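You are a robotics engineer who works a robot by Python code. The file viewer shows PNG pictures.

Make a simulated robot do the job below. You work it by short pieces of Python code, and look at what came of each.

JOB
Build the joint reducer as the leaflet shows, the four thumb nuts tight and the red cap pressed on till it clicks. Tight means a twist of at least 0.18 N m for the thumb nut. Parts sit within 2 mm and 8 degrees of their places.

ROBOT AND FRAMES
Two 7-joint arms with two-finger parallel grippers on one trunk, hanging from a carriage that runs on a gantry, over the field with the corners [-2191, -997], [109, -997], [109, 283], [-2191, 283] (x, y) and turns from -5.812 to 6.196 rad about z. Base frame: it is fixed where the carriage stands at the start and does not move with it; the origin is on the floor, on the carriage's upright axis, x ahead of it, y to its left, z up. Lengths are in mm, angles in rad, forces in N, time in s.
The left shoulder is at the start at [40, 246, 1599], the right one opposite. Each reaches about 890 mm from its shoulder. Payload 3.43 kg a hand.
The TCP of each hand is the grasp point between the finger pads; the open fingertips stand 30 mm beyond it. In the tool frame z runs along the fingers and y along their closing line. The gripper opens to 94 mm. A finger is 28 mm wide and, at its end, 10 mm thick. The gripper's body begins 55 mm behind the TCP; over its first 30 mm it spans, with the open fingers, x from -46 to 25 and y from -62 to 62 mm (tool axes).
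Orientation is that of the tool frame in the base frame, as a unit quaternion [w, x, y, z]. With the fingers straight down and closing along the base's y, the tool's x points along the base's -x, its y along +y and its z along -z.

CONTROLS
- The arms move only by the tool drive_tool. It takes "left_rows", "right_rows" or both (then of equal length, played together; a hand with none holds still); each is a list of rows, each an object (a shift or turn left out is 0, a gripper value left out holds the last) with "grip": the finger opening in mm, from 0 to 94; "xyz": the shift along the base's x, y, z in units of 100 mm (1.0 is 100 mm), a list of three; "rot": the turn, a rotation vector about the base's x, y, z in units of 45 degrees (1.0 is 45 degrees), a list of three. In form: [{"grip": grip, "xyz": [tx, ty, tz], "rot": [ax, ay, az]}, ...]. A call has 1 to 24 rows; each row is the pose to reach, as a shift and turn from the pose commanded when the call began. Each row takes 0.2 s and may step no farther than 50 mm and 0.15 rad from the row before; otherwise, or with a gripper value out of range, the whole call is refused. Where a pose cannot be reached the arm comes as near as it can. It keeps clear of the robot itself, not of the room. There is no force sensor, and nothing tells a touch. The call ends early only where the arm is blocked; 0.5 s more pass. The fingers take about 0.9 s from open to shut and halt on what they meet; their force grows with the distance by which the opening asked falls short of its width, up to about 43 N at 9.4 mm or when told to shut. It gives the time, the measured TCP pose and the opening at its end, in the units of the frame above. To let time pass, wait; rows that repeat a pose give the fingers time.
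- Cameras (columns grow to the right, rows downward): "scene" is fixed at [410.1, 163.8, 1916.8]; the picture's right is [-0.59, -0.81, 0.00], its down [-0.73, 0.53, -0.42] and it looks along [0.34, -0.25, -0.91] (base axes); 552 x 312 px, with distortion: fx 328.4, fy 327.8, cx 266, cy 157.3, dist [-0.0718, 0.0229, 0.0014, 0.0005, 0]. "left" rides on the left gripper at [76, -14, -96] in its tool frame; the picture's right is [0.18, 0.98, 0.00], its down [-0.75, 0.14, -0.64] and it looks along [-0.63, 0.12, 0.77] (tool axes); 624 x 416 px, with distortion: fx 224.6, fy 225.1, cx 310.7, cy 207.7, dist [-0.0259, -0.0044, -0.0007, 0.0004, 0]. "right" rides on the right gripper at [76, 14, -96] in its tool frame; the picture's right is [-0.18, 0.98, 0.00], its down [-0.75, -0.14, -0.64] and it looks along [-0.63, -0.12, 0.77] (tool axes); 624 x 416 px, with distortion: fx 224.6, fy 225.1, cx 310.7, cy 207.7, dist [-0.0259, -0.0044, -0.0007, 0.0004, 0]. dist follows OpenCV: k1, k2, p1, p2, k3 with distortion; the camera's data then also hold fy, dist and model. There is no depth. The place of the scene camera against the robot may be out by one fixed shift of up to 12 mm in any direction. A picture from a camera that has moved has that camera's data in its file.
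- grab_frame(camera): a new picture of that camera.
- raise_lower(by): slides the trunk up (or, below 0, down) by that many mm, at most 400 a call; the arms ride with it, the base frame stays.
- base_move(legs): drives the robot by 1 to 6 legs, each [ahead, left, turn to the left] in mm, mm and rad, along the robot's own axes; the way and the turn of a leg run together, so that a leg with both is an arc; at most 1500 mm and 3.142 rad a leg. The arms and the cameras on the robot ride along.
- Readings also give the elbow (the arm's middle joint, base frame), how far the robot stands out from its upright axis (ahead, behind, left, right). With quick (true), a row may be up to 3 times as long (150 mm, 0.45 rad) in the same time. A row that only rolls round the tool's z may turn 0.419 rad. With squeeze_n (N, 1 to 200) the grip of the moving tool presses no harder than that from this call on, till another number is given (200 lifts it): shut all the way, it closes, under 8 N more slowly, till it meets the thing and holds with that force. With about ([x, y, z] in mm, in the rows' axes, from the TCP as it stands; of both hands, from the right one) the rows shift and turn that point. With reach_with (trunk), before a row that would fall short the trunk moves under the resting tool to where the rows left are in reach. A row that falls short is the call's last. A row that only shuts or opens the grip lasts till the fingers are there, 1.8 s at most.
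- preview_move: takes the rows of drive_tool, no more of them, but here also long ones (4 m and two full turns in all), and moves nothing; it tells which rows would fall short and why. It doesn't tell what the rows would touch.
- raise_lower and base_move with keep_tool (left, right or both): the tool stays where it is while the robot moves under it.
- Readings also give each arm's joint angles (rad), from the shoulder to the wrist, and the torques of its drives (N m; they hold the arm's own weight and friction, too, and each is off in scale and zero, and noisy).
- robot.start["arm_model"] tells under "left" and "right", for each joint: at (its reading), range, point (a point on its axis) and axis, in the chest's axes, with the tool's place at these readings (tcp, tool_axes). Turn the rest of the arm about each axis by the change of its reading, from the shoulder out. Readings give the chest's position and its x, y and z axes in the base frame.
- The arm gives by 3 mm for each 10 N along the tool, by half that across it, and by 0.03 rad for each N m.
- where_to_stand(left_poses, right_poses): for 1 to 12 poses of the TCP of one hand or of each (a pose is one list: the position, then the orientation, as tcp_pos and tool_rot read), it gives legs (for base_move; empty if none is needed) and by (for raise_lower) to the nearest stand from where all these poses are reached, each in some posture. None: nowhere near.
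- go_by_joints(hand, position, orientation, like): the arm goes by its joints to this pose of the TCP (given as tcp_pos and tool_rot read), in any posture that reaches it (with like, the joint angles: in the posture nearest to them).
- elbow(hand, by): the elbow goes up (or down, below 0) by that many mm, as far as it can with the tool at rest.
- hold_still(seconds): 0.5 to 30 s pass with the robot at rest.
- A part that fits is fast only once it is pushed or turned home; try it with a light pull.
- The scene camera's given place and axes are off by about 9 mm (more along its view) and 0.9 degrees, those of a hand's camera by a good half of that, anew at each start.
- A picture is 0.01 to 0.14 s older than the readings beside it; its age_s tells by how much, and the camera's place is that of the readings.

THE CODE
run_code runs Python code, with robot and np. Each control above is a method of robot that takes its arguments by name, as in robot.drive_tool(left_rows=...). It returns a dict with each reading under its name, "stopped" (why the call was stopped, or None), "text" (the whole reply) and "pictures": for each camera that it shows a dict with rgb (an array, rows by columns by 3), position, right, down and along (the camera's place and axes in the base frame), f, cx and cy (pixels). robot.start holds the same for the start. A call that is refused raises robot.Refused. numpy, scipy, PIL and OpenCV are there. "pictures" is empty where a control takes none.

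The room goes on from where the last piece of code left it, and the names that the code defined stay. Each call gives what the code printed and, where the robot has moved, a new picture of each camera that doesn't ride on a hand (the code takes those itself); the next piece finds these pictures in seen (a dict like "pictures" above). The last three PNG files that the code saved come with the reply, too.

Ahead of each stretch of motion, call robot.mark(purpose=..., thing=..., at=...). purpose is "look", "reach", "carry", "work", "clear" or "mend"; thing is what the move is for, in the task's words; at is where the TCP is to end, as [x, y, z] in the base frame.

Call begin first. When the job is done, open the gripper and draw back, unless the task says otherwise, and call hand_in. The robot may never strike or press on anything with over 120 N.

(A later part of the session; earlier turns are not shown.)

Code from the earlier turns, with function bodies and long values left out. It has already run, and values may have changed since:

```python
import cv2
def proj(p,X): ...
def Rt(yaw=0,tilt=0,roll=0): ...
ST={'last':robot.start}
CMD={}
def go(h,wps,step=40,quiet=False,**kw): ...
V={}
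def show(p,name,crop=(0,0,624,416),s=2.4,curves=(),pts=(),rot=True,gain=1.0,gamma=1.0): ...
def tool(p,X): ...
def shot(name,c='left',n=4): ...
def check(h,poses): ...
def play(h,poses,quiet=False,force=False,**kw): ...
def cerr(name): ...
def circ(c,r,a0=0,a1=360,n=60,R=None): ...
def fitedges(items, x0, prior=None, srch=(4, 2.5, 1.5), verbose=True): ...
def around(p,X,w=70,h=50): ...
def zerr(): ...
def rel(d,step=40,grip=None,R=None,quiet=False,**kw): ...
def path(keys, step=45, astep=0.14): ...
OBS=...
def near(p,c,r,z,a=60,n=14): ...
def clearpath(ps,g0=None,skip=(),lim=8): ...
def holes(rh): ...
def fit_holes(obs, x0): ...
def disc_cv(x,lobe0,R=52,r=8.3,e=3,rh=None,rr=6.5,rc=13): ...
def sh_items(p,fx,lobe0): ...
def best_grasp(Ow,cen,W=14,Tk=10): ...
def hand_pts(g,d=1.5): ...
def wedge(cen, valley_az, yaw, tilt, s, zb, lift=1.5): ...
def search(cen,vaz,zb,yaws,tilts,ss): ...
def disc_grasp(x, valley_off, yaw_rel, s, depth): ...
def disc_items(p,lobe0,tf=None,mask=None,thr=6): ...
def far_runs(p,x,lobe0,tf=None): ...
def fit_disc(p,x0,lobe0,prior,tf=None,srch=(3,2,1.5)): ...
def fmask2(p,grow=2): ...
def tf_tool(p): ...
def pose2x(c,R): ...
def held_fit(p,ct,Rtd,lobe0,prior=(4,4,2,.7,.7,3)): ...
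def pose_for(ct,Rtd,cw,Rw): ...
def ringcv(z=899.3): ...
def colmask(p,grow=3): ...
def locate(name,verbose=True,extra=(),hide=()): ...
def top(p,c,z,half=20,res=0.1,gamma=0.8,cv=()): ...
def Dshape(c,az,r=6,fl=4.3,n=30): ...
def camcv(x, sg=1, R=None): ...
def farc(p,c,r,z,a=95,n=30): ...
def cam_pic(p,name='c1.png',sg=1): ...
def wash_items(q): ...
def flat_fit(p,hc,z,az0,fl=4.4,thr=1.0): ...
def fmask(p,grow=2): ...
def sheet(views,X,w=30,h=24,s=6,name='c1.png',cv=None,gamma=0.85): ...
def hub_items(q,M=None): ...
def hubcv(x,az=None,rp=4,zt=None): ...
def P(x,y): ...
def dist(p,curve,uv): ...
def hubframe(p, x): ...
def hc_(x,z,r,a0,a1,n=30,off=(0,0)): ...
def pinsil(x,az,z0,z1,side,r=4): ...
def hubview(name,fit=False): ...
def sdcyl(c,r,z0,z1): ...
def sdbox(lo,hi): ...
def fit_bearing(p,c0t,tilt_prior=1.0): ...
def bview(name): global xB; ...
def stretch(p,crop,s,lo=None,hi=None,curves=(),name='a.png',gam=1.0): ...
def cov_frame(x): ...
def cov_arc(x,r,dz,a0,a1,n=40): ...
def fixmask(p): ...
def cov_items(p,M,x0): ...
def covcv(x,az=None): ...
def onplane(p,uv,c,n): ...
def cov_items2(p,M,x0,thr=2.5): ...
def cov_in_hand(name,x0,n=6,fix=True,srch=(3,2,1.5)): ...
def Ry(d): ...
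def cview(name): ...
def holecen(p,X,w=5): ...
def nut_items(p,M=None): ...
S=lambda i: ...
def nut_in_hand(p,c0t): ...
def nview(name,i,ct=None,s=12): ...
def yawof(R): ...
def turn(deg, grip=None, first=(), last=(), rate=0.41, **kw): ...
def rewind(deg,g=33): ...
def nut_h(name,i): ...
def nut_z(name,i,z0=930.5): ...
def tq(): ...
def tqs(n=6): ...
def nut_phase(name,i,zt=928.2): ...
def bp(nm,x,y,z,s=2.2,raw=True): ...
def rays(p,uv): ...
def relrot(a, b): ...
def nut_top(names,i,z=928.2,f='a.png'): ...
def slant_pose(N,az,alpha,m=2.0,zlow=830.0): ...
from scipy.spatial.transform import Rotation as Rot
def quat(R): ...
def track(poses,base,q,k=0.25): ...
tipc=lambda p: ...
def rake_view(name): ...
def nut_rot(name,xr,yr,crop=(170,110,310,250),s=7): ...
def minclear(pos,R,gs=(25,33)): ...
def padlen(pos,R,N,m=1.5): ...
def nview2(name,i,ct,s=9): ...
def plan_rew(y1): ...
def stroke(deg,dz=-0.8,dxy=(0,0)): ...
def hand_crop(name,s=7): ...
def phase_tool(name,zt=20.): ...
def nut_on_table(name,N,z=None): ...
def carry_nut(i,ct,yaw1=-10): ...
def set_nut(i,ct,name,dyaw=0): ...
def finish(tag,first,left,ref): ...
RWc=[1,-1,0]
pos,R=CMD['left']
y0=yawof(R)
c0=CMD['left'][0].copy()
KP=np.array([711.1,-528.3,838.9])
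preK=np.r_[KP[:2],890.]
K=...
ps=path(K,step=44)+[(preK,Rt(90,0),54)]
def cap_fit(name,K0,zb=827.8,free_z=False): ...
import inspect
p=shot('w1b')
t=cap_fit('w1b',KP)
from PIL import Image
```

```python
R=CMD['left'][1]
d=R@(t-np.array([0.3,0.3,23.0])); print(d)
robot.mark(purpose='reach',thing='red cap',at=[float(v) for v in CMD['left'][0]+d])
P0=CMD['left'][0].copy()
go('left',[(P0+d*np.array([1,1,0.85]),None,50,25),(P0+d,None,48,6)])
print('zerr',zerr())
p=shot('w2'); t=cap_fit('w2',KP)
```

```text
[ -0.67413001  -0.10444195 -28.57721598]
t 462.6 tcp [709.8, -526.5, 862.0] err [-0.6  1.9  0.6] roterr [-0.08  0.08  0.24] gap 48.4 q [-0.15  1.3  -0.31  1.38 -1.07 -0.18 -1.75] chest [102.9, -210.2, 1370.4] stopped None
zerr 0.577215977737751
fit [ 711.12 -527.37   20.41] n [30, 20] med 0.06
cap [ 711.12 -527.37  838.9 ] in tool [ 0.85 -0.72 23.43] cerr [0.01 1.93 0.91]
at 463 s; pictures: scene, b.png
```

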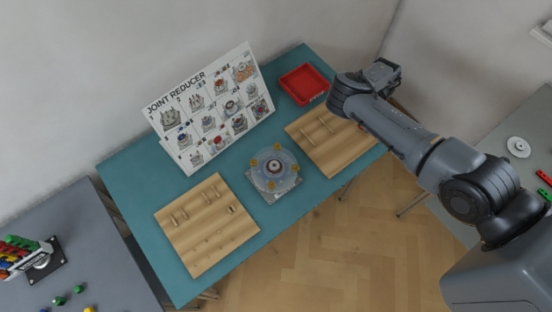

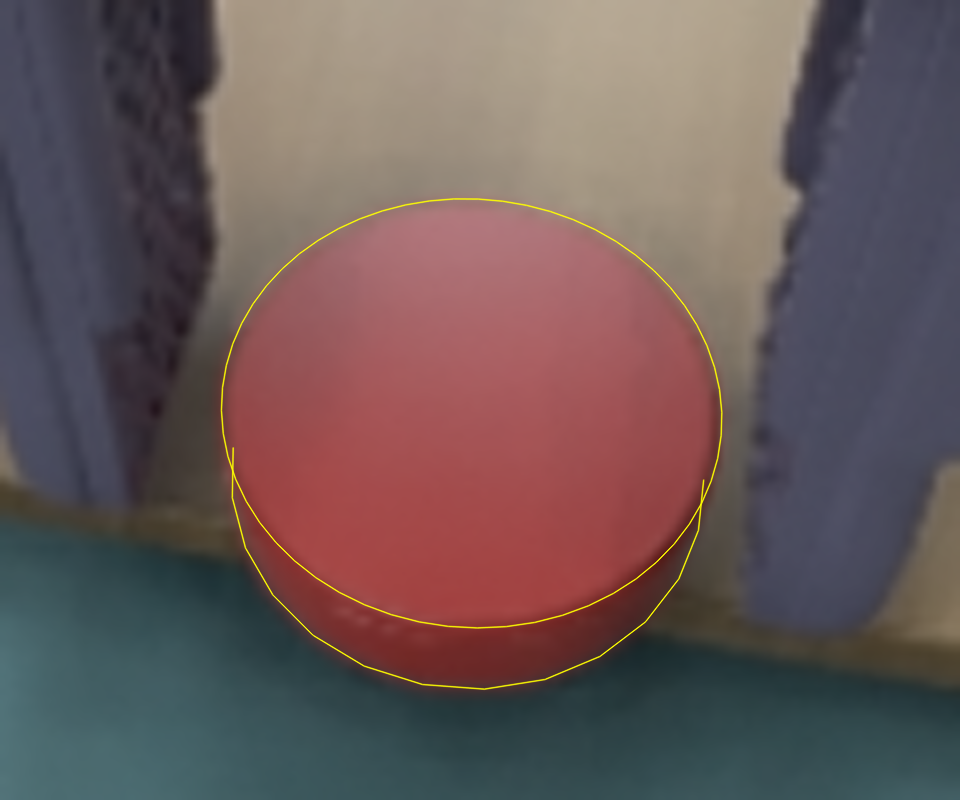

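```python
P0,R=CMD['left']
r=play('left',[(P0,R,0.0)])
print('gap',r['left_finger_gap'],'zerr',zerr())
p=shot('w3'); t=cap_fit('w3',KP)
show(p,'a.png',crop=None,s=2) if False else None
```

```text
t 463.8 tcp [710.0, -526.6, 862.3] err [-0.4  1.8  0.9] roterr [-0.08  0.08  0.24] gap 39.8 q [-0.15  1.3  -0.31  1.38 -1.07 -0.18 -1.75] chest [103.0, -210.3, 1370.4] stopped None
gap 39.8 zerr 0.8772159777377055
fit [ 710.34 -527.39   20.44] n [30, 20] med 0.06
cap [ 710.34 -527.39  838.9 ] in tool [ 0.75  0.28 23.73] cerr [0.22 1.82 1.2 ]
at 464 s; pictures: scene, b.png
```

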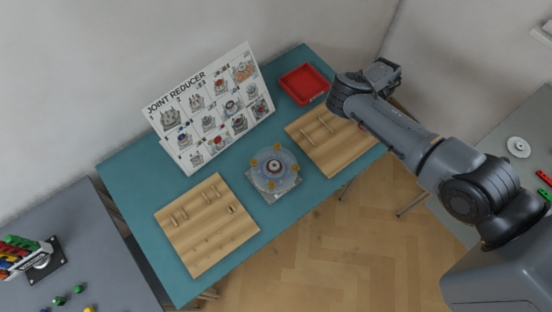

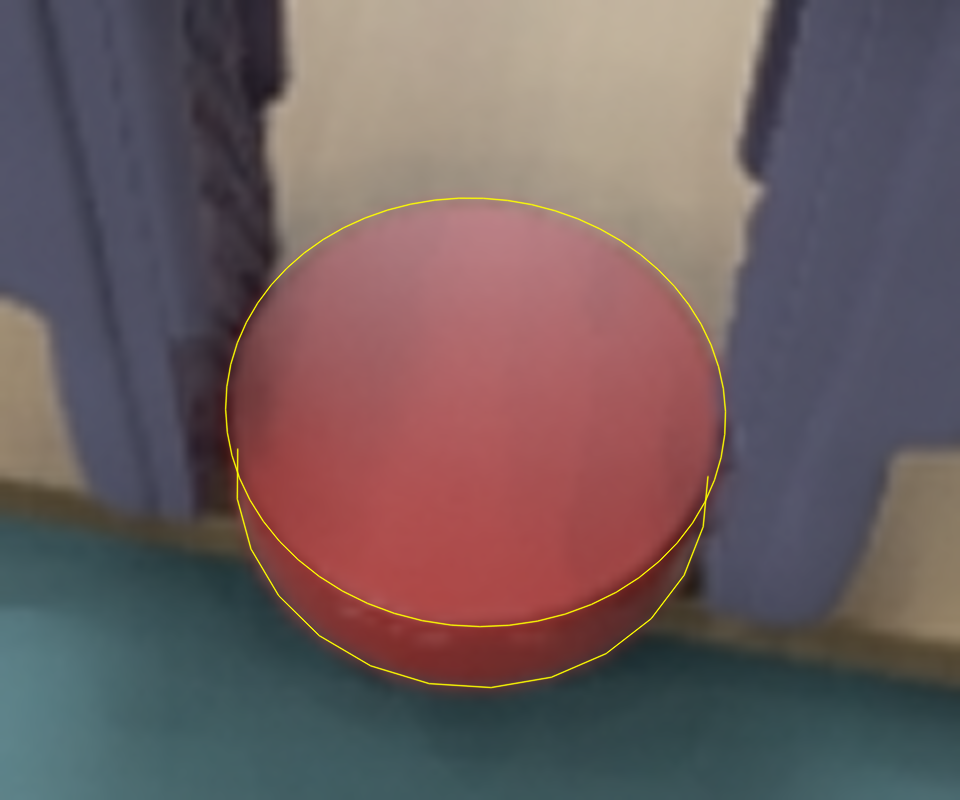

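```python
TC=np.array([1.0,0.25,23.4])
B0=np.array([750.4,-126.9,928.0])
R=Rt(90,0)
H=B0-R@np.array([TC[0],TC[1],0]); H[2]=986
P0=CMD['left'][0]
ps=path([(*P0,90,0,0,-1),(P0[0],P0[1]+1,P0[2]+25,90,0,0,-1),(716,-480,945,90,0,0,-1),(735,-330,990,90,0,0,-1),(748,-190,997,90,0,0,-1),(H[0],H[1]-6,H[2]+3,90,0,0,-1)],step=42)
ps=[(P0+[0,0,10],R,None)]+ps+[(H,R,None)]
clearpath(ps,g0=40,skip=('cap',))
print(len(ps),H,[np.round(q[0]) for q in ps])
print(check('left',ps))
```

```text
13 [ 750.65 -125.9   986.  ] [array([ 710., -528.,  871.]), array([ 711., -522.,  902.]), array([ 714., -495.,  934.]), array([ 719., -460.,  956.]), array([ 724., -421.,  971.]), array([ 729., -381.,  982.]), array([ 734., -340.,  989.]), array([ 738., -298.,  993.]), array([ 743., -257.,  995.]), array([ 746., -215.,  997.]), array([ 749., -173.,  996.]), array([ 751., -132.,  989.]), array([ 751., -126.,  986.])]
True
at 464 s; pictures: scene
```

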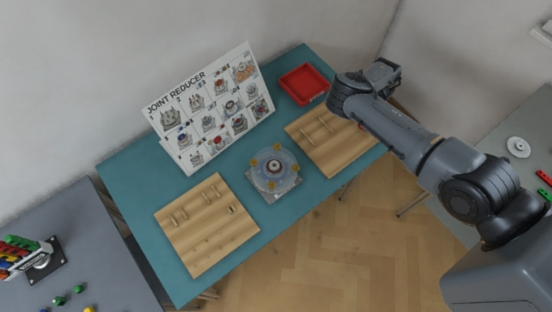

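```python
robot.mark(purpose='carry',thing='red cap',at=[float(H[0]),float(H[1]),954.0])
r=play('left',ps)
p=shot('w4')
Image.fromarray(np.clip(p['rgb'],0,255).astype(np.uint8)).resize((1248,832),Image.LANCZOS).save('a.png')
capP=tool(p,circ(TC,22.5)); capB=tool(p,circ(TC+[0,0,12],22.5))
locate('w4',hide=[np.r_[capP,capB]])
```

```text
t 467.0 tcp [752.2, -126.6, 984.7] err [ 1.6 -0.7 -1.3] roterr [-0.08  0.08  0.24] gap 39.8 q [-0.11  2.02 -1.99  1.85  0.5   0.2  -1.63] chest [103.1, -209.7, 1368.7] stopped None
locate w4 [ 1.01 -1.16  0.29] n [89, 0] med 0.13 true tcp [ 754.01 -127.21  985.62] cmd err [ 3.36 -1.31 -0.38]
at 467 s; pictures: scene, a.png
```

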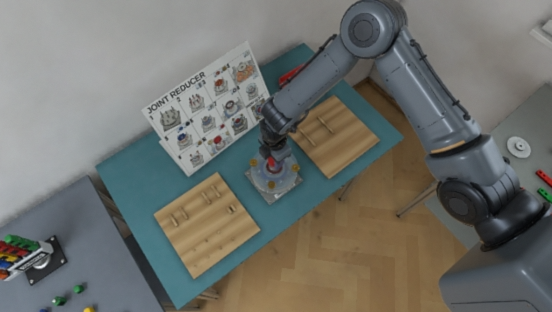

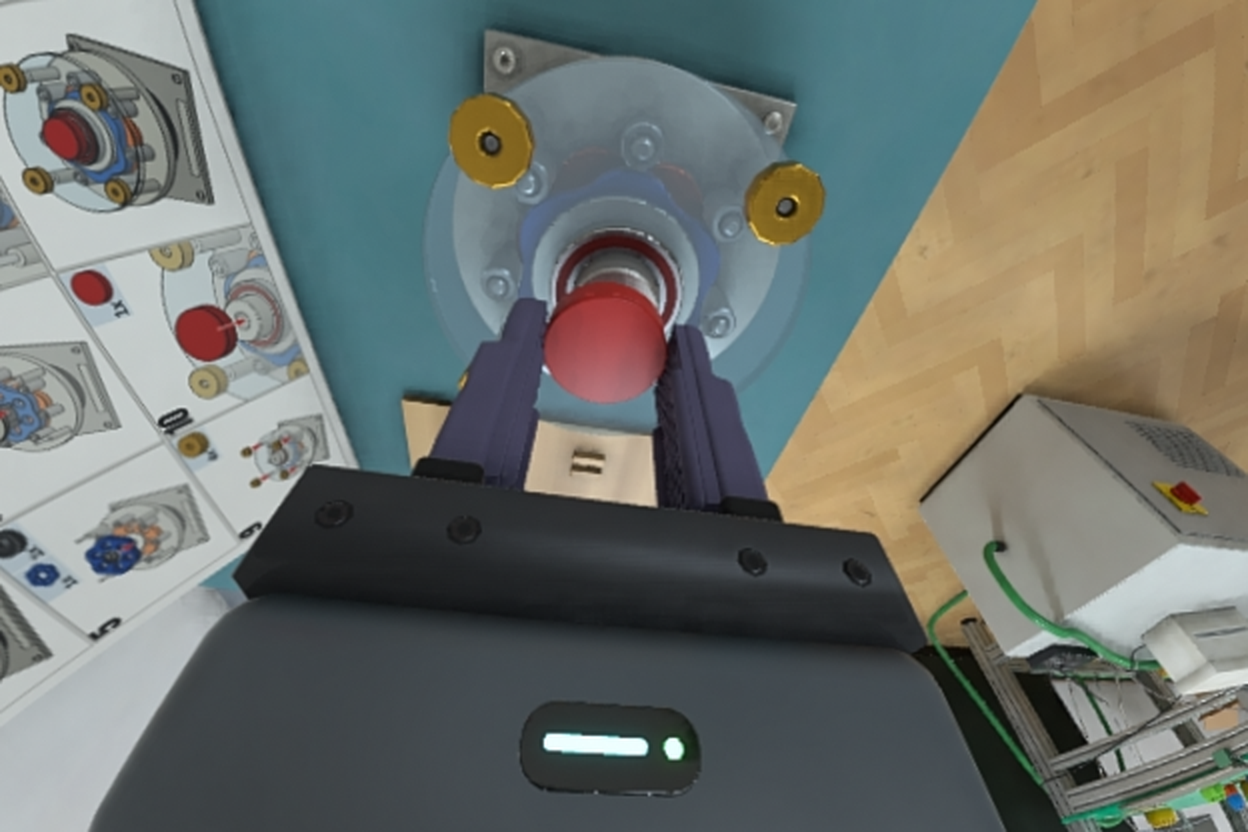

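```python
p=V['w4']
def cap_in(name,x0=None,r=20.45,h=11.1,verbose=True):
    p=V[name]; M=fmask(p,1)
    def cv(x,kind):
        c=tool(p,x[:3]); 
        return farc(p,c,r,c[2]-.6,80,30) if kind==0 else near(p,c,r,c[2]-h,70,24)
    x=fitedges([(p,lambda x:cv(x,0),dict(thr=8,w=RWc,sign=-1,mask=M)),(p,lambda x:cv(x,1),dict(thr=8,w=RWc,sign=-1,mask=M))],[0.75,0.28,23.7] if x0 is None else x0,prior=[5,5,5],srch=(4,2.5,1.5),verbose=verbose)
    return x,[cv(x,0),cv(x,1)]
for n in ['w3','w4']: x,cs=cap_in(n)
c=np.r_[B0[:2],928]
show(p,'a.png',crop=around(p,c,70,60),s=7,gamma=.8)
show(p,'b.png',crop=around(p,c,70,60),s=7,gamma=.8,curves=cs+[(near(p,c,17.3,928,80),(0,255,0)),(near(p,c,17.3,914,80),(0,255,255))])
print({k:v for k,v in OBS.items()} if isinstance(OBS,dict) else OBS)
```

```text
fit [ 0.72  0.29 23.77] n [30, 21] med 0.06
fit [ 0.51  0.33 24.19] n [30, 22] med 0.14
{'table': <function <lambda> at 0x7f9dcda1e200>, 'square': <function <lambda> at 0x7f9dcda1e3e0>, 'pedestal': <function sdcyl.<locals>.f at 0x7f9dcda1f4c0>, 'plate': <function <lambda> at 0x7f9dcda1e700>, 'shaft': <function <lambda> at 0x7f9dcda1e5c0>, 'boardL': <function <lambda> at 0x7f9dcda1df80>, 'leaflet': <function <lambda> at 0x7f9dcda1db20>, 'post0': <function <lambda> at 0x7f9dcda1e340>, 'screw0': <function <lambda> at 0x7f9dcda1dda0>, 'post1': <function <lambda> at 0x7f9dcda1de40>, 'screw1': <function <lambda> at 0x7f9dcda1e020>, 'post2': <function <lambda> at 0x7f9dcda1dbc0>, 'screw2': <function <lambda> at 0x7f9dcda1dee0>, 'post3': <function <lambda> at 0x7f9dcda1e0c0>, 'screw3': <function <lambda> at 0x7f9dcda1e480>, 'pin0': <function <lambda> at 0x7f9dcda1e660>, 'pin1': <function <lambda> at 0x7f9dcda1dc60>, 'pin2': <function <lambda> at 0x7f9dcda1d8a0>, 'pin3': <function <lambda> at 0x7f9dcda1da80>,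 'pin4': <function <lambda> at 0x7f9dcda1e160>, 'pin5': <function <lambda> at 0x7f9dcda1d1c0>, 'pin6': <function <lambda> at 0x7f9dcda1cfe0>, 'boss': <function sdcyl.<locals>.f at 0x7f9dcd7477e0>, 'flange': <function sdcyl.<locals>.f at 0x7f9dcd747880>, 'discs': <function sdcyl.<locals>.f at 0x7f9dcd747ec0>, 'boardR': <function sdbox.<locals>.f at 0x7f9dcd747e20>, 'bearing': <function sdcyl.<locals>.f at 0x7f9dcd61d1c0>, 'cover': <function sdcyl.<locals>.f at 0x7f9dcdad7b00>, 'nut3': <function sdcyl.<locals>.f at 0x7f9dcda2f420>, 'nut2': <function sdcyl.<locals>.f at 0x7f9dcda2f2e0>, 'nut0': <function sdcyl.<locals>.f at 0x7f9dcda2eca0>, 'nut1': <function sdcyl.<locals>.f at 0x7f9dcdad6a20>}
at 467 s; pictures: a.png, b.png
```

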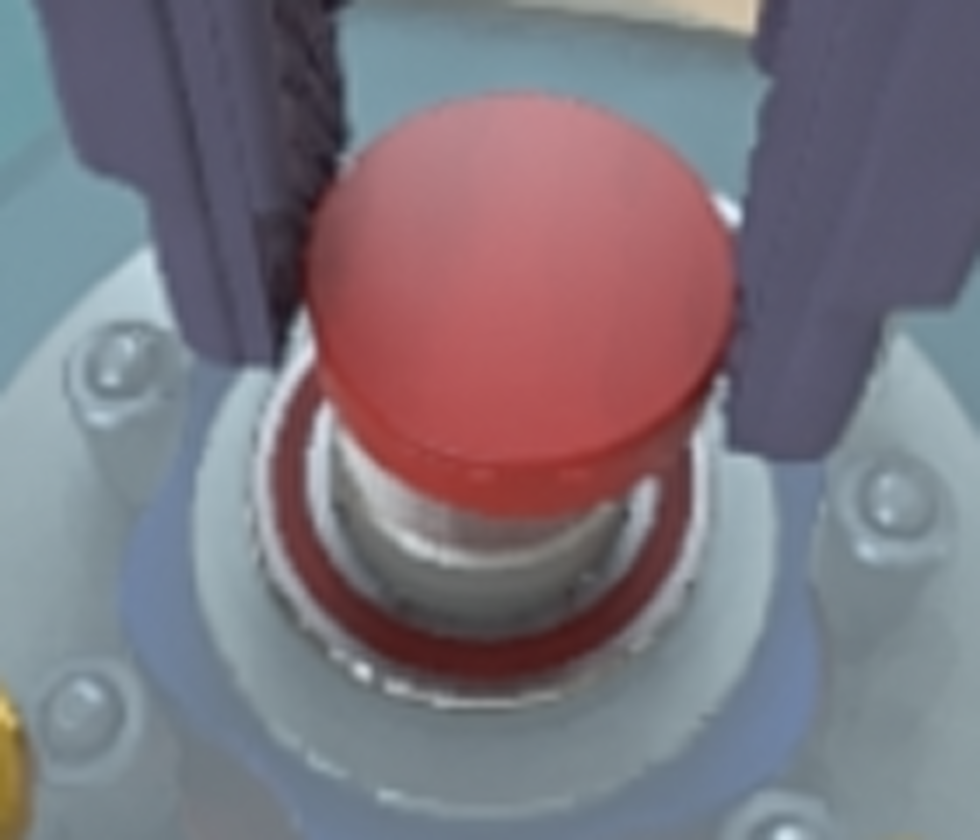

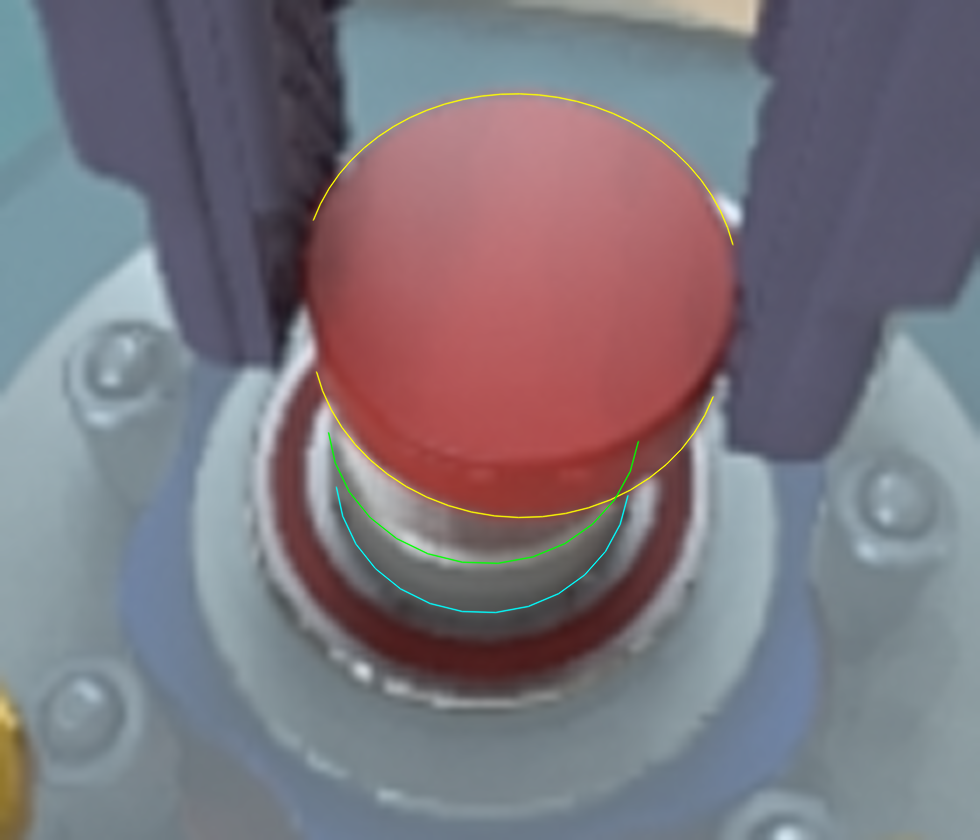

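```python
p=V['w4']; M=fmask(p,1)
cv2.fillConvexPoly(M,cv2.convexHull(np.round(proj(p,np.r_[tool(p,circ(TC,21.5)),tool(p,circ(TC+[0,0,11.5],21.5))])).astype(np.int32)),0)
zs=913.7
fo=lambda x:near(p,x,x[2],zs,100,40); fi=lambda x:near(p,x,x[3],zs,100,40)
x=fitedges([(p,fo,dict(thr=8,sign=1,mask=M)),(p,fi,dict(thr=8,sign=-1,mask=M))],[750.4,-126.9,25.5,21],prior=[9,9,9,9],srch=(3,2,1.5))
fb=lambda y:near(p,y,17.3,928,60,24)
y=fitedges([(p,fb,dict(thr=6,sign=-1,mask=M))],[750.4,-126.9],prior=[9,9],srch=(2.5,2,1.5))
show(p,'b.png',crop=around(p,c,70,60),s=7,gamma=.8,curves=[fo(x),fi(x),(fb(y),(0,255,0))])
print('cap now',tool(p,TC),'cmd',CMD['left'][0],'true',p['tt'])
print('tilt',np.degrees(p['Rt'][:,2]))
```

```text
fit [ 750.27 -126.51   24.96   20.65] n [29, 36] med 0.06
fit [ 748.76 -126.7 ] n [16] med 0.38
cap now [ 753.77228572 -128.24942585  962.2211118 ] cmd [ 750.65 -125.9   986.  ] true [ 754.0109388  -127.20870905  985.61945476]
tilt [ 2.05023649e-02 -9.78910573e-02 -5.72956922e+01]
at 467 s; pictures: b.png
```

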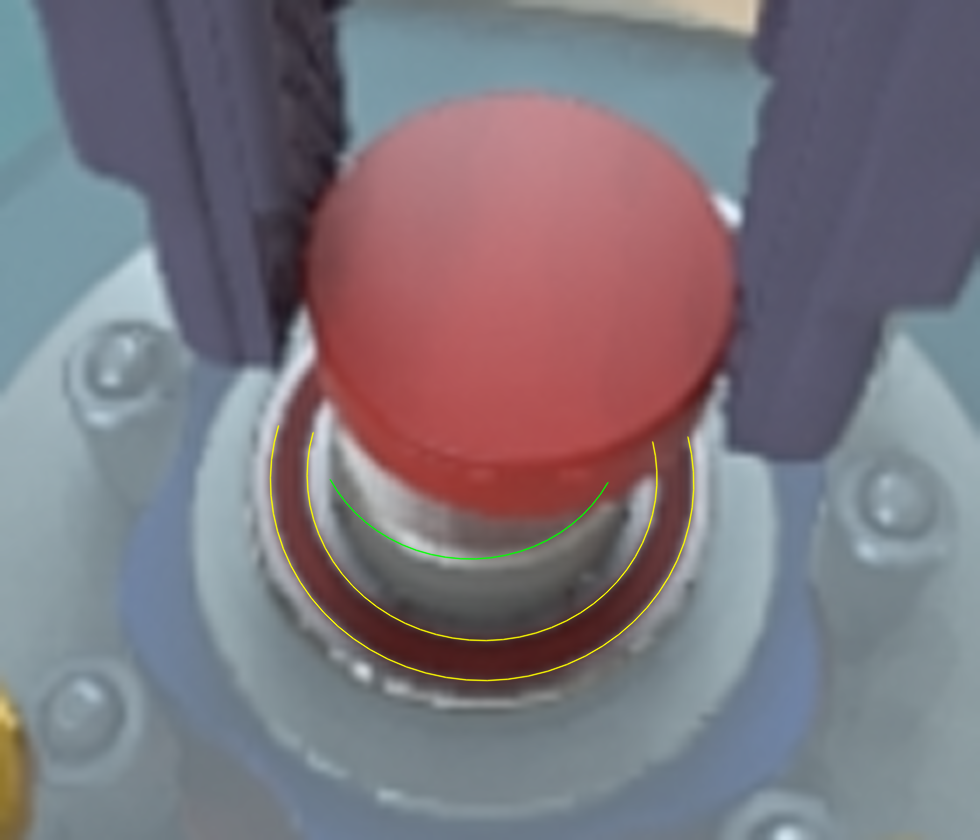

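```python
TC=np.array([0.75,0.3,23.8]); B0=np.array([750.3,-126.7,928.0])
d=B0-tool(p,TC); d[2]=966.5-p['tt'][2]; print(d)
P0=CMD['left'][0].copy()
go('left',[(P0+d*np.array([1,1,.8]),None,None,18),(P0+d,None,None,6)])
def look(name):
    p=shot(name)
    hide=np.r_[tool(p,circ(TC,22)),tool(p,circ(TC+[0,0,12],22))]
    locate(name,hide=[hide])
    xc,cs=cap_in(name)
    M=fmask(p,1); cv2.fillConvexPoly(M,cv2.convexHull(np.round(proj(p,np.r_[tool(p,circ(xc,21.3)),tool(p,circ(xc+[0,0,11.5],21.3))])).astype(np.int32)),0)
    fo=lambda x:near(p,x,24.96,zs,100,40); fi=lambda x:near(p,x,20.65,zs,100,40)
    try:
        x=fitedges([(p,fo,dict(thr=8,sign=1,mask=M)),(p,fi,dict(thr=8,sign=-1,mask=M))],[750.3,-126.6],prior=[9,9],srch=(3,2,1.5))
    except Exception as e:
        print('no seal fit',e); x=B0[:2]
    print('cap top',np.round(tool(p,xc),2),'nominal',np.round(tool(p,TC),2),'zerr',round(zerr(),2))
    show(p,'a.png',crop=around(p,np.r_[B0[:2],930],70,60),s=7,gamma=.8)
    show(p,'b.png',crop=around(p,np.r_[B0[:2],930],70,60),s=7,gamma=.8,curves=cs+[(fo(x),(0,255,0)),(fi(x),(0,255,0)),(near(p,B0,17.3,928,80),(0,255,255))])
    return p,xc,x
p,xc,xb=look('w5')
```

```text
[ -3.42168596   1.30025938 -19.11945476]
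t 467.9 tcp [747.7, -124.0, 965.8] err [ 0.5  0.6 -1.1] roterr [-0.08  0.08  0.24] gap 39.8 q [-0.1   1.96 -2.    1.83  0.5   0.17 -1.63] chest [103.0, -209.6, 1368.7] stopped None
locate w5 [ 1.19 -0.66 -0.16] n [102, 0] med 0.14 true tcp [ 749.1  -124.75  965.64] cmd err [ 1.87 -0.15 -1.24]
fit [ 0.35  0.36 24.67] n [30, 22] med 0.07
fit [ 750.32 -126.47] n [23, 31] med 0.1
cap top [ 748.74 -125.13  940.97] nominal [ 748.8  -125.53  941.84] zerr -1.08
at 468 s; pictures: scene, a.png, b.png
```

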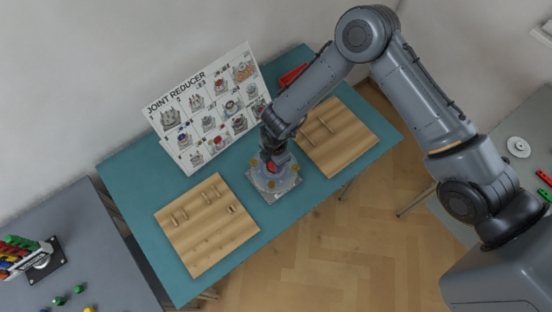

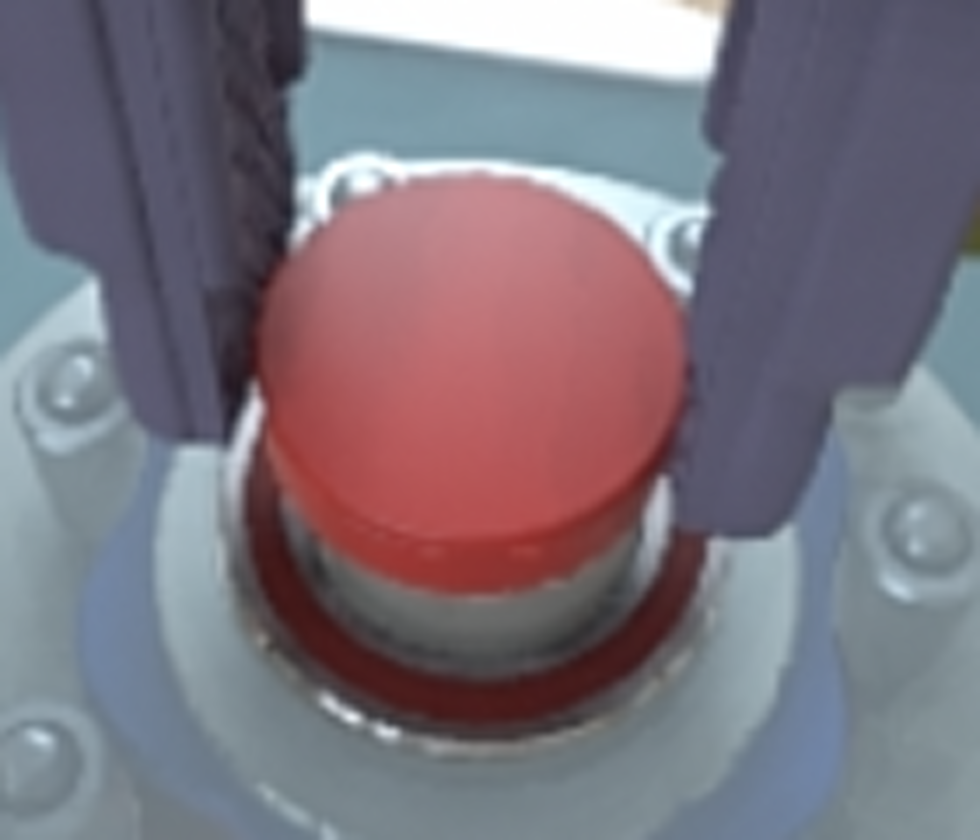

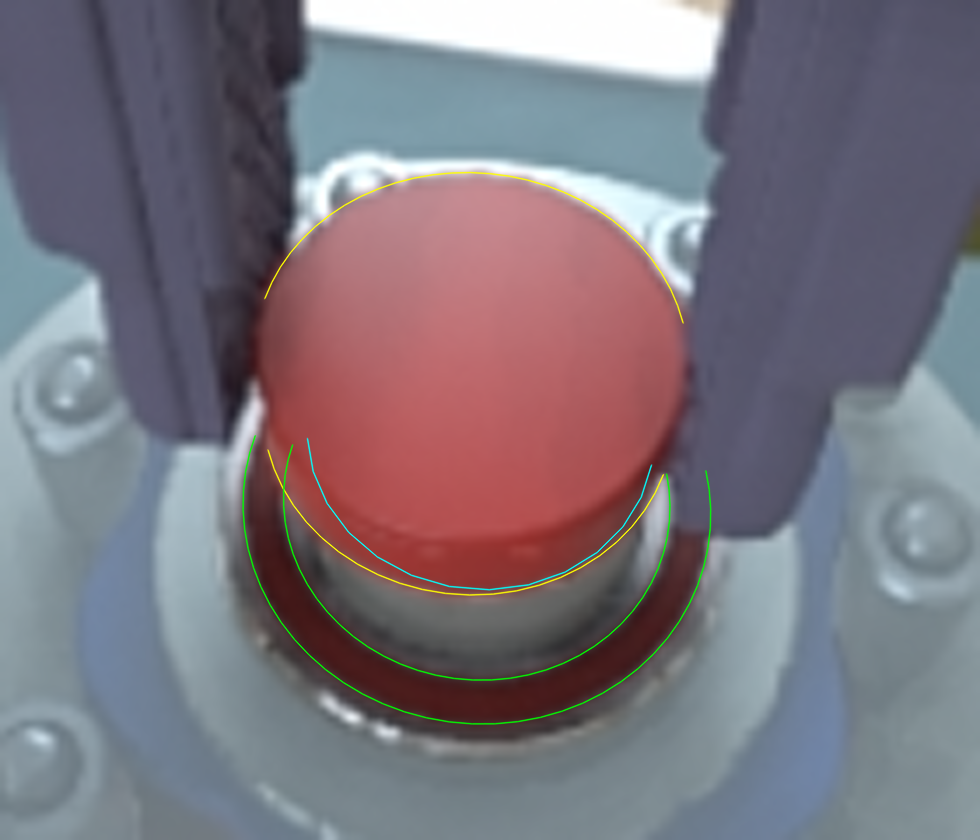

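```python
rel([1.3,-1.0,-1.0],step=3)
p,xc,xb=look('w6')
```

```text
t 468.5 tcp [749.5, -126.3, 965.7] err [ 1.  -0.7 -0.2] roterr [-0.08  0.08  0.24] gap 39.8 q [-0.1   1.96 -1.99  1.83  0.49  0.17 -1.63] chest [103.1, -209.7, 1368.7] stopped None
locate w6 [ 1.35  0.39 -0.01] n [103, 0] med 0.14 true tcp [ 750.56 -125.87  965.29] cmd err [ 2.03 -0.27 -0.59]
fit [ 0.32  0.34 24.75] n [30, 22] med 0.07
fit [ 750.45 -126.6 ] n [28, 32] med 0.09
cap top [ 750.19 -126.23  940.54] nominal [ 750.23 -126.66  941.49] zerr -0.18
at 469 s; pictures: scene, a.png, b.png
```

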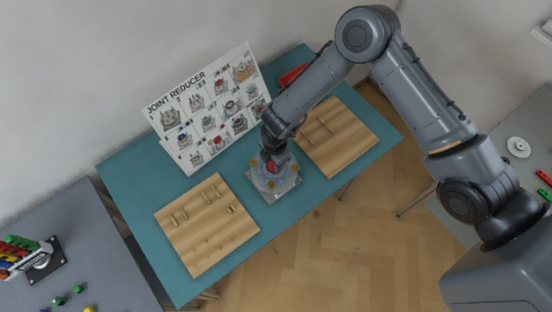

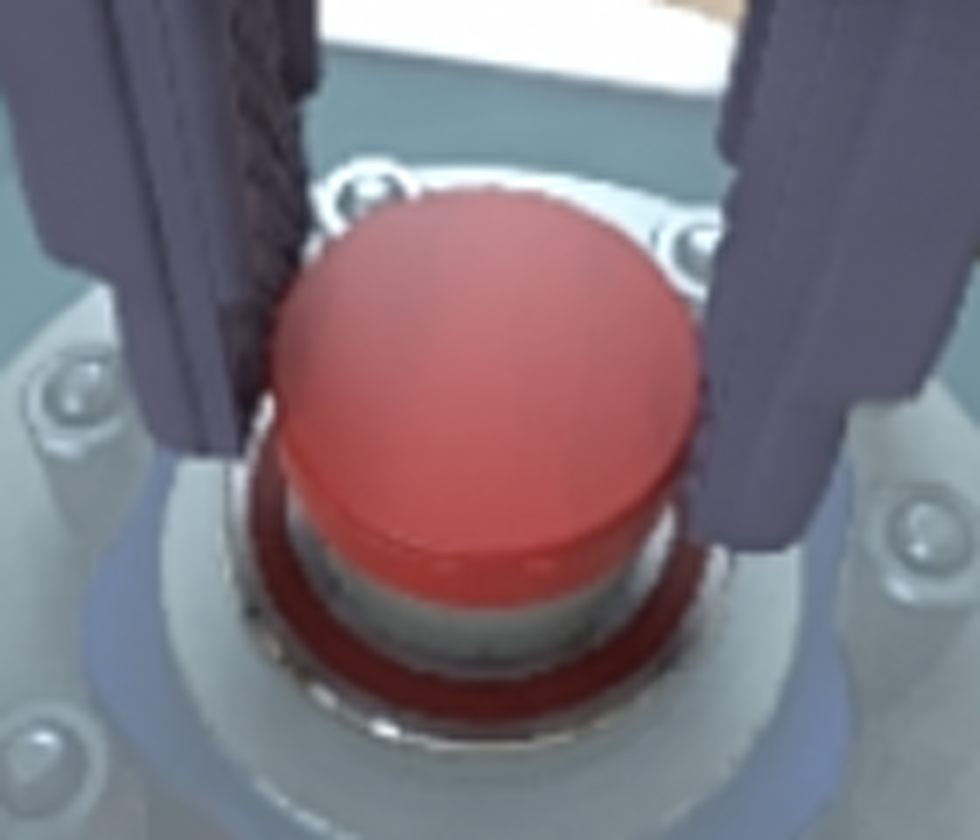

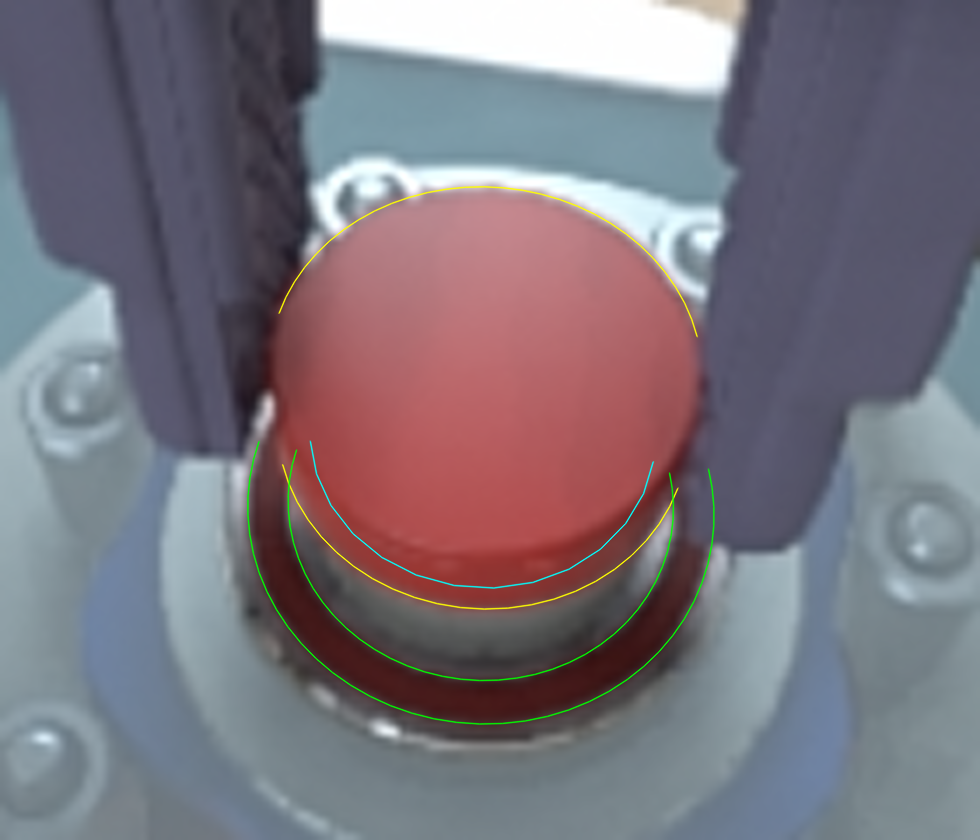

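```python
T0=np.array(ST['last']['left_joint torques']); print(T0)
robot.mark(purpose='work',thing='red cap',at=[750.5,-126.0,954.0])
rel([0,0,-12],step=3)
print(np.array(ST['last']['left_joint torques'])-T0)
p,xc,xb=look('w7')
```

```text
[-6.16 18.3  -5.31 -2.99 -0.17 -0.05 -0.06]
t 469.6 tcp [748.4, -124.0, 956.8] err [-0.1  1.6  2.9] roterr [-0.16  0.    0.24] gap 39.8 q [-0.09  1.94 -2.    1.81  0.5   0.15 -1.62] chest [103.4, -209.8, 1368.8] stopped None
[-0.18 -1.08 -0.23  0.61 -0.12  0.01 -0.04]
locate w7 [ 0.98 -0.61 -1.2 ] n [108, 0] med 0.14 true tcp [ 749.96 -125.41  955.04] cmd err [1.43 0.19 1.16]
fit [ 0.49  0.32 24.29] n [29, 22] med 0.11
fit [ 749.75 -126.23] n [14, 22] med 0.12
cap top [ 749.66 -125.97  930.75] nominal [ 749.69 -126.23  931.24] zerr 2.92
at 470 s; pictures: scene, a.png, b.png
```

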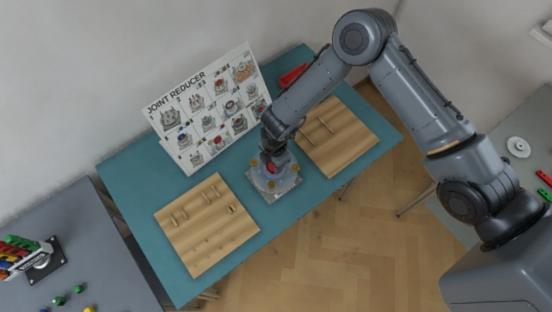

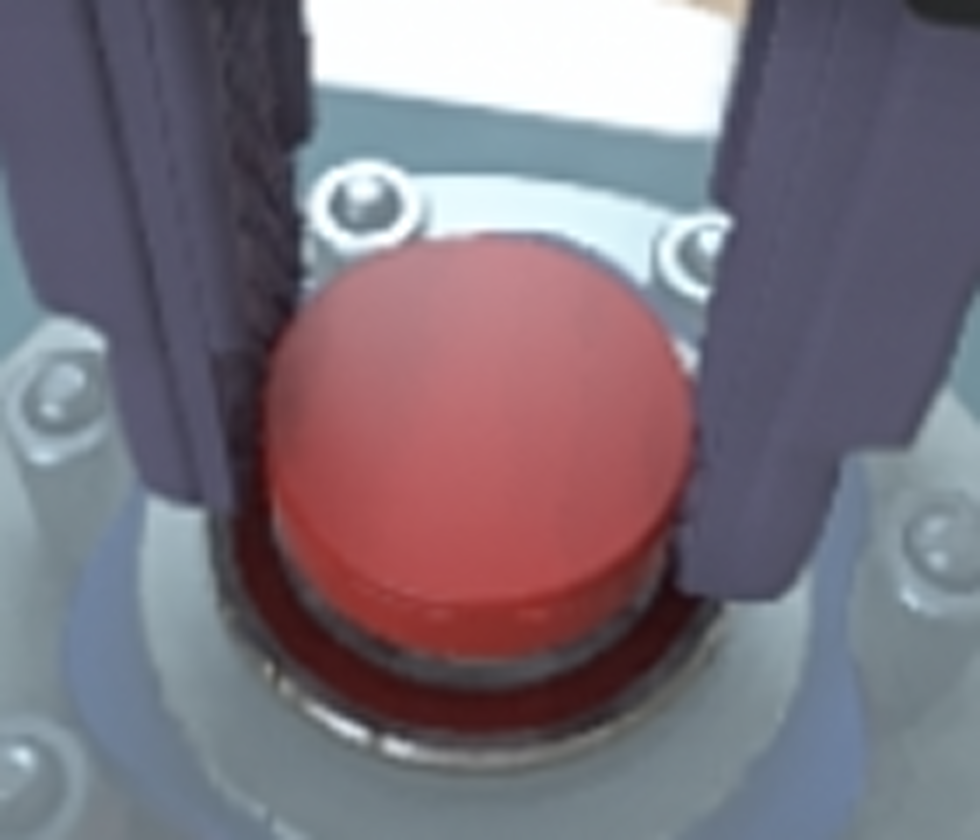

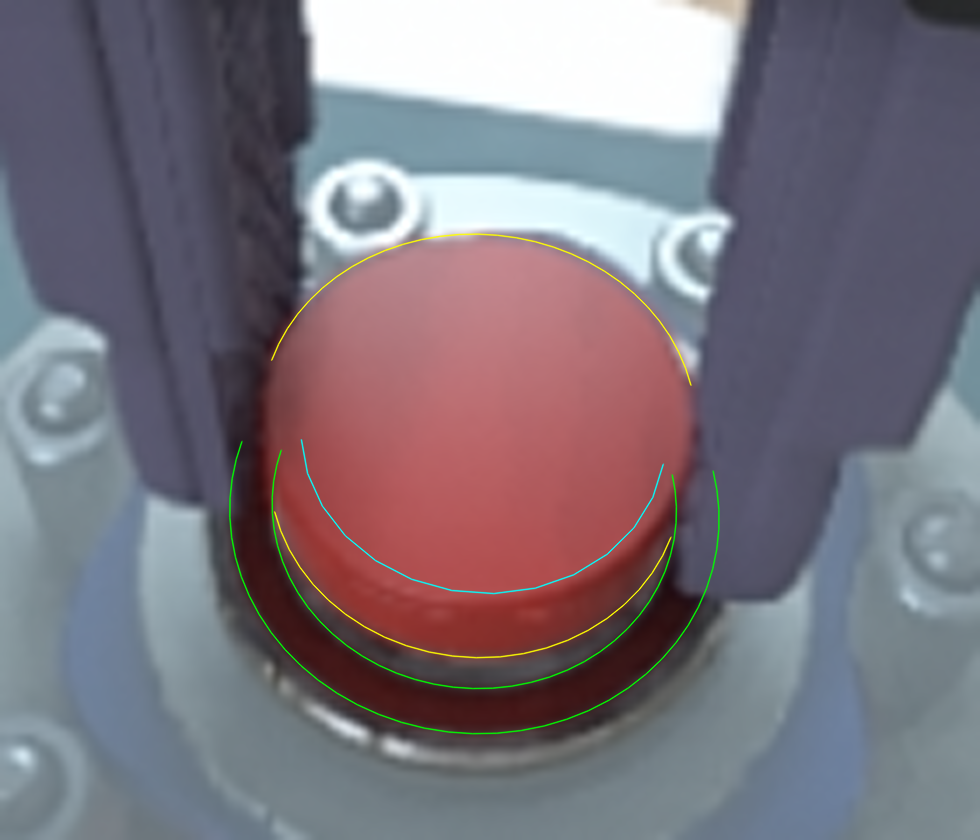

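```python
rel([0,0,-9],step=3)
print(np.array(ST['last']['left_joint torques'])-T0)
p,xc,xb=look('w8')
```

```text
t 470.3 tcp [749.4, -124.4, 954.8] err [0.9 1.2 9.9] roterr [-0.41  0.24  0.16] gap 39.8 q [-0.09  1.93 -2.    1.8   0.5   0.16 -1.62] chest [103.7, -211.4, 1368.6] stopped None
[ 2.04 -7.36  2.42 -2.52 -0.9  -1.19  0.04]
locate w8 [ 1.39 -0.71 -0.37] n [108, 0] med 0.13 true tcp [ 750.81 -125.4   954.05] cmd err [2.28 0.2  9.17]
fit [ 0.28  0.46 24.54] n [30, 21] med 0.11
fit [ 749.99 -125.99] n [15, 20] med 0.09
cap top [ 750.25 -125.81  929.51] nominal [ 750.41 -126.28  930.25] zerr 9.92
at 470 s; pictures: scene, a.png, b.png
```

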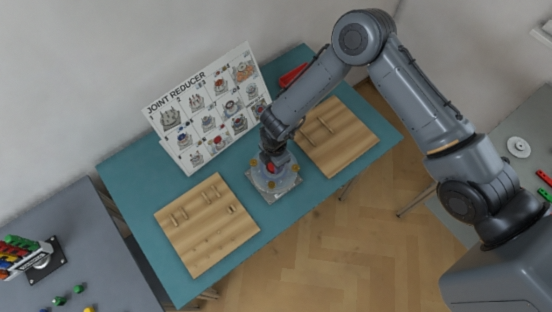

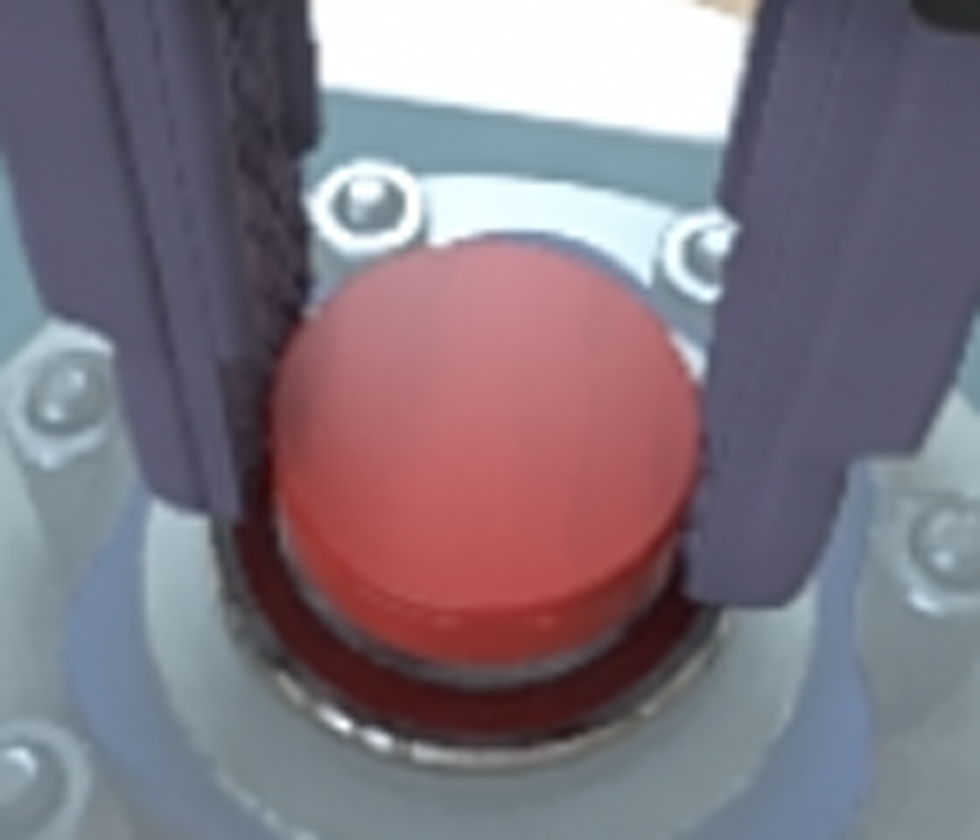

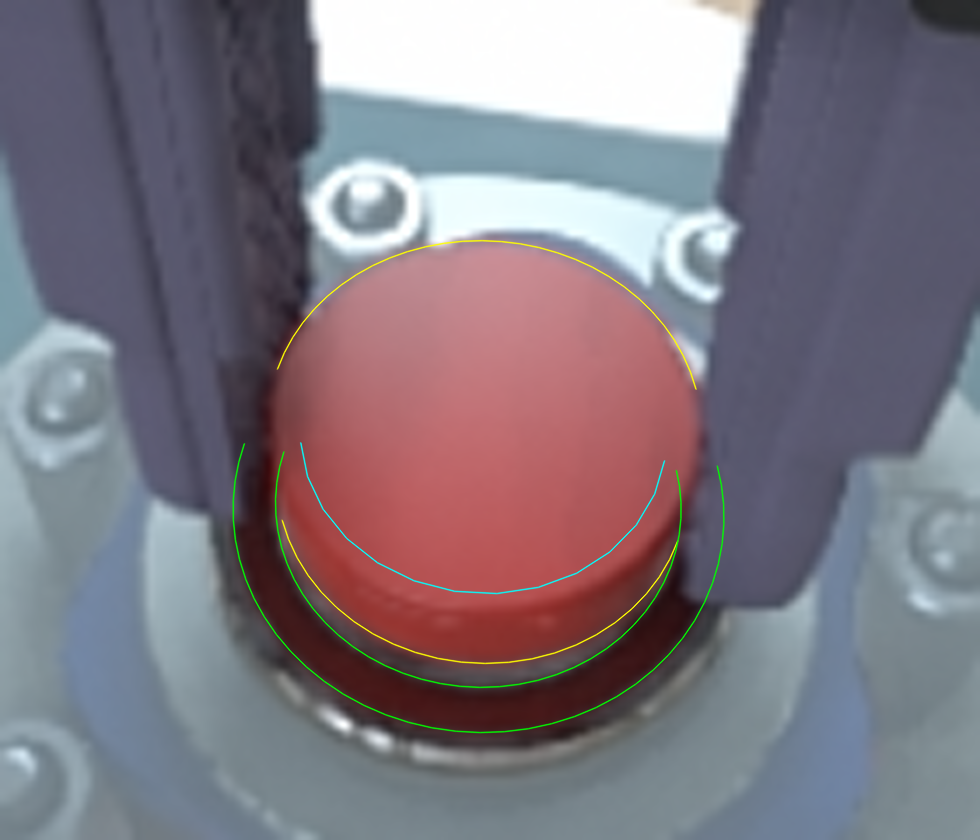

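```python
am=robot.start['arm_model']['left']; print(str(am)[:900])
print([k for k in ST['last'].keys()])
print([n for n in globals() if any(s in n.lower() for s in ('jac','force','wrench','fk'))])
```

```text
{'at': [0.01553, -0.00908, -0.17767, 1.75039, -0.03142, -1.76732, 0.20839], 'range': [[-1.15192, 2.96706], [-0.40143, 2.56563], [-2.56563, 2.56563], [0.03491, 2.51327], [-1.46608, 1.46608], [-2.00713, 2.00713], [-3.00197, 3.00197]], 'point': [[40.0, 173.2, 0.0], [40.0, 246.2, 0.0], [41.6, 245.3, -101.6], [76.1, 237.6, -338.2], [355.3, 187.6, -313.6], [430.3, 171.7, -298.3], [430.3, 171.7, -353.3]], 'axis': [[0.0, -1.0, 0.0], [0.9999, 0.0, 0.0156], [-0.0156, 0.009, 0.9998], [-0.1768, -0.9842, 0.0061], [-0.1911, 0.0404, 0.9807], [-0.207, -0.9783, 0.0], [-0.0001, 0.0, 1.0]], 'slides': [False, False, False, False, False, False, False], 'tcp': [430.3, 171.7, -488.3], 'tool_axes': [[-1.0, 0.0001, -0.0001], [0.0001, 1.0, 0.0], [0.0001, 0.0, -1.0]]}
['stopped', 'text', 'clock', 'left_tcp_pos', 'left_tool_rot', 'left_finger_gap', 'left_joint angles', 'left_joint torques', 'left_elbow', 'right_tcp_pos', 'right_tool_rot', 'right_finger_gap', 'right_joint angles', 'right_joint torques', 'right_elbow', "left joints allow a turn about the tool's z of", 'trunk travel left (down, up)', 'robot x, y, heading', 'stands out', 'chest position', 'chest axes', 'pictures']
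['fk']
at 470 s; pictures: none, as the robot has not moved
```

```python
def jac(r):
    q=np.array(r['left_joint angles'])-np.array(am['at']); Rm=np.eye(3); tr=np.zeros(3); P=[];A=[]
    for i in range(7):
        a=Rm@np.array(am['axis'][i]); a/=np.linalg.norm(a); o=Rm@np.array(am['point'][i])+tr; P.append(o);A.append(a)
        Ri=Rot.from_rotvec(a*q[i]).as_matrix(); Rm=Ri@Rm; tr=Ri@(tr-o)+o
    tcp=Rm@np.array(am['tcp'])+tr; C=np.array(r['chest axes']).T
    tip=tcp+C.T@np.array([0,0,-28.])
    return np.array([C@np.cross(a,tip-o)/1000 for a,o in zip(A,P)]), C@tcp+np.array(r['chest position'])
def force(r,T0):
    J,tc=jac(r); dT=np.array(r['left_joint torques'])-T0
    return np.linalg.lstsq(J,dT,rcond=None)[0], J, tc
F,J,tc=force(ST['last'],T0); print(F,tc); print(np.round(J,3))
```

```text
[  8.06732819   3.5209318  -27.22650397] [ 749.4419316  -124.74222088  953.73207921]
[[-0.012 -0.443 -0.144]
 [ 0.453 -0.049  0.395]
 [ 0.021 -0.554 -0.148]
 [-0.534 -0.031 -0.081]
 [ 0.016 -0.293  0.001]
 [-0.218 -0.012  0.001]
 [-0.     0.    -0.   ]]
at 470 s; pictures: none, as the robot has not moved
```

```python
rel([0,0,-4],step=2)
print(force(ST['last'],T0)[0])
p,xc,xb=look('w9')
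```

```text
t 471.0 tcp [750.5, -124.6, 952.2] err [ 2.   1.  11.3] roterr [-0.24  0.41  0.16] gap 39.9 q [-0.09  1.92 -1.99  1.8   0.5   0.16 -1.62] chest [103.9, -211.2, 1368.3] stopped None
[  8.04241208   1.56969679 -29.2084012 ]
locate w9 [ 0.19 -0.87  0.22] n [106, 0] med 0.09 true tcp [ 750.76 -125.42  952.57] cmd err [ 2.23  0.18 11.69]
fit [ 0.35  0.44 23.1 ] n [29, 21] med 0.11
fit [ 749.94 -126.03] n [12, 20] med 0.09
cap top [ 750.18 -125.85  929.47] nominal [ 750.32 -126.26  928.77] zerr 11.32
at 471 s; pictures: scene, a.png, b.png
```

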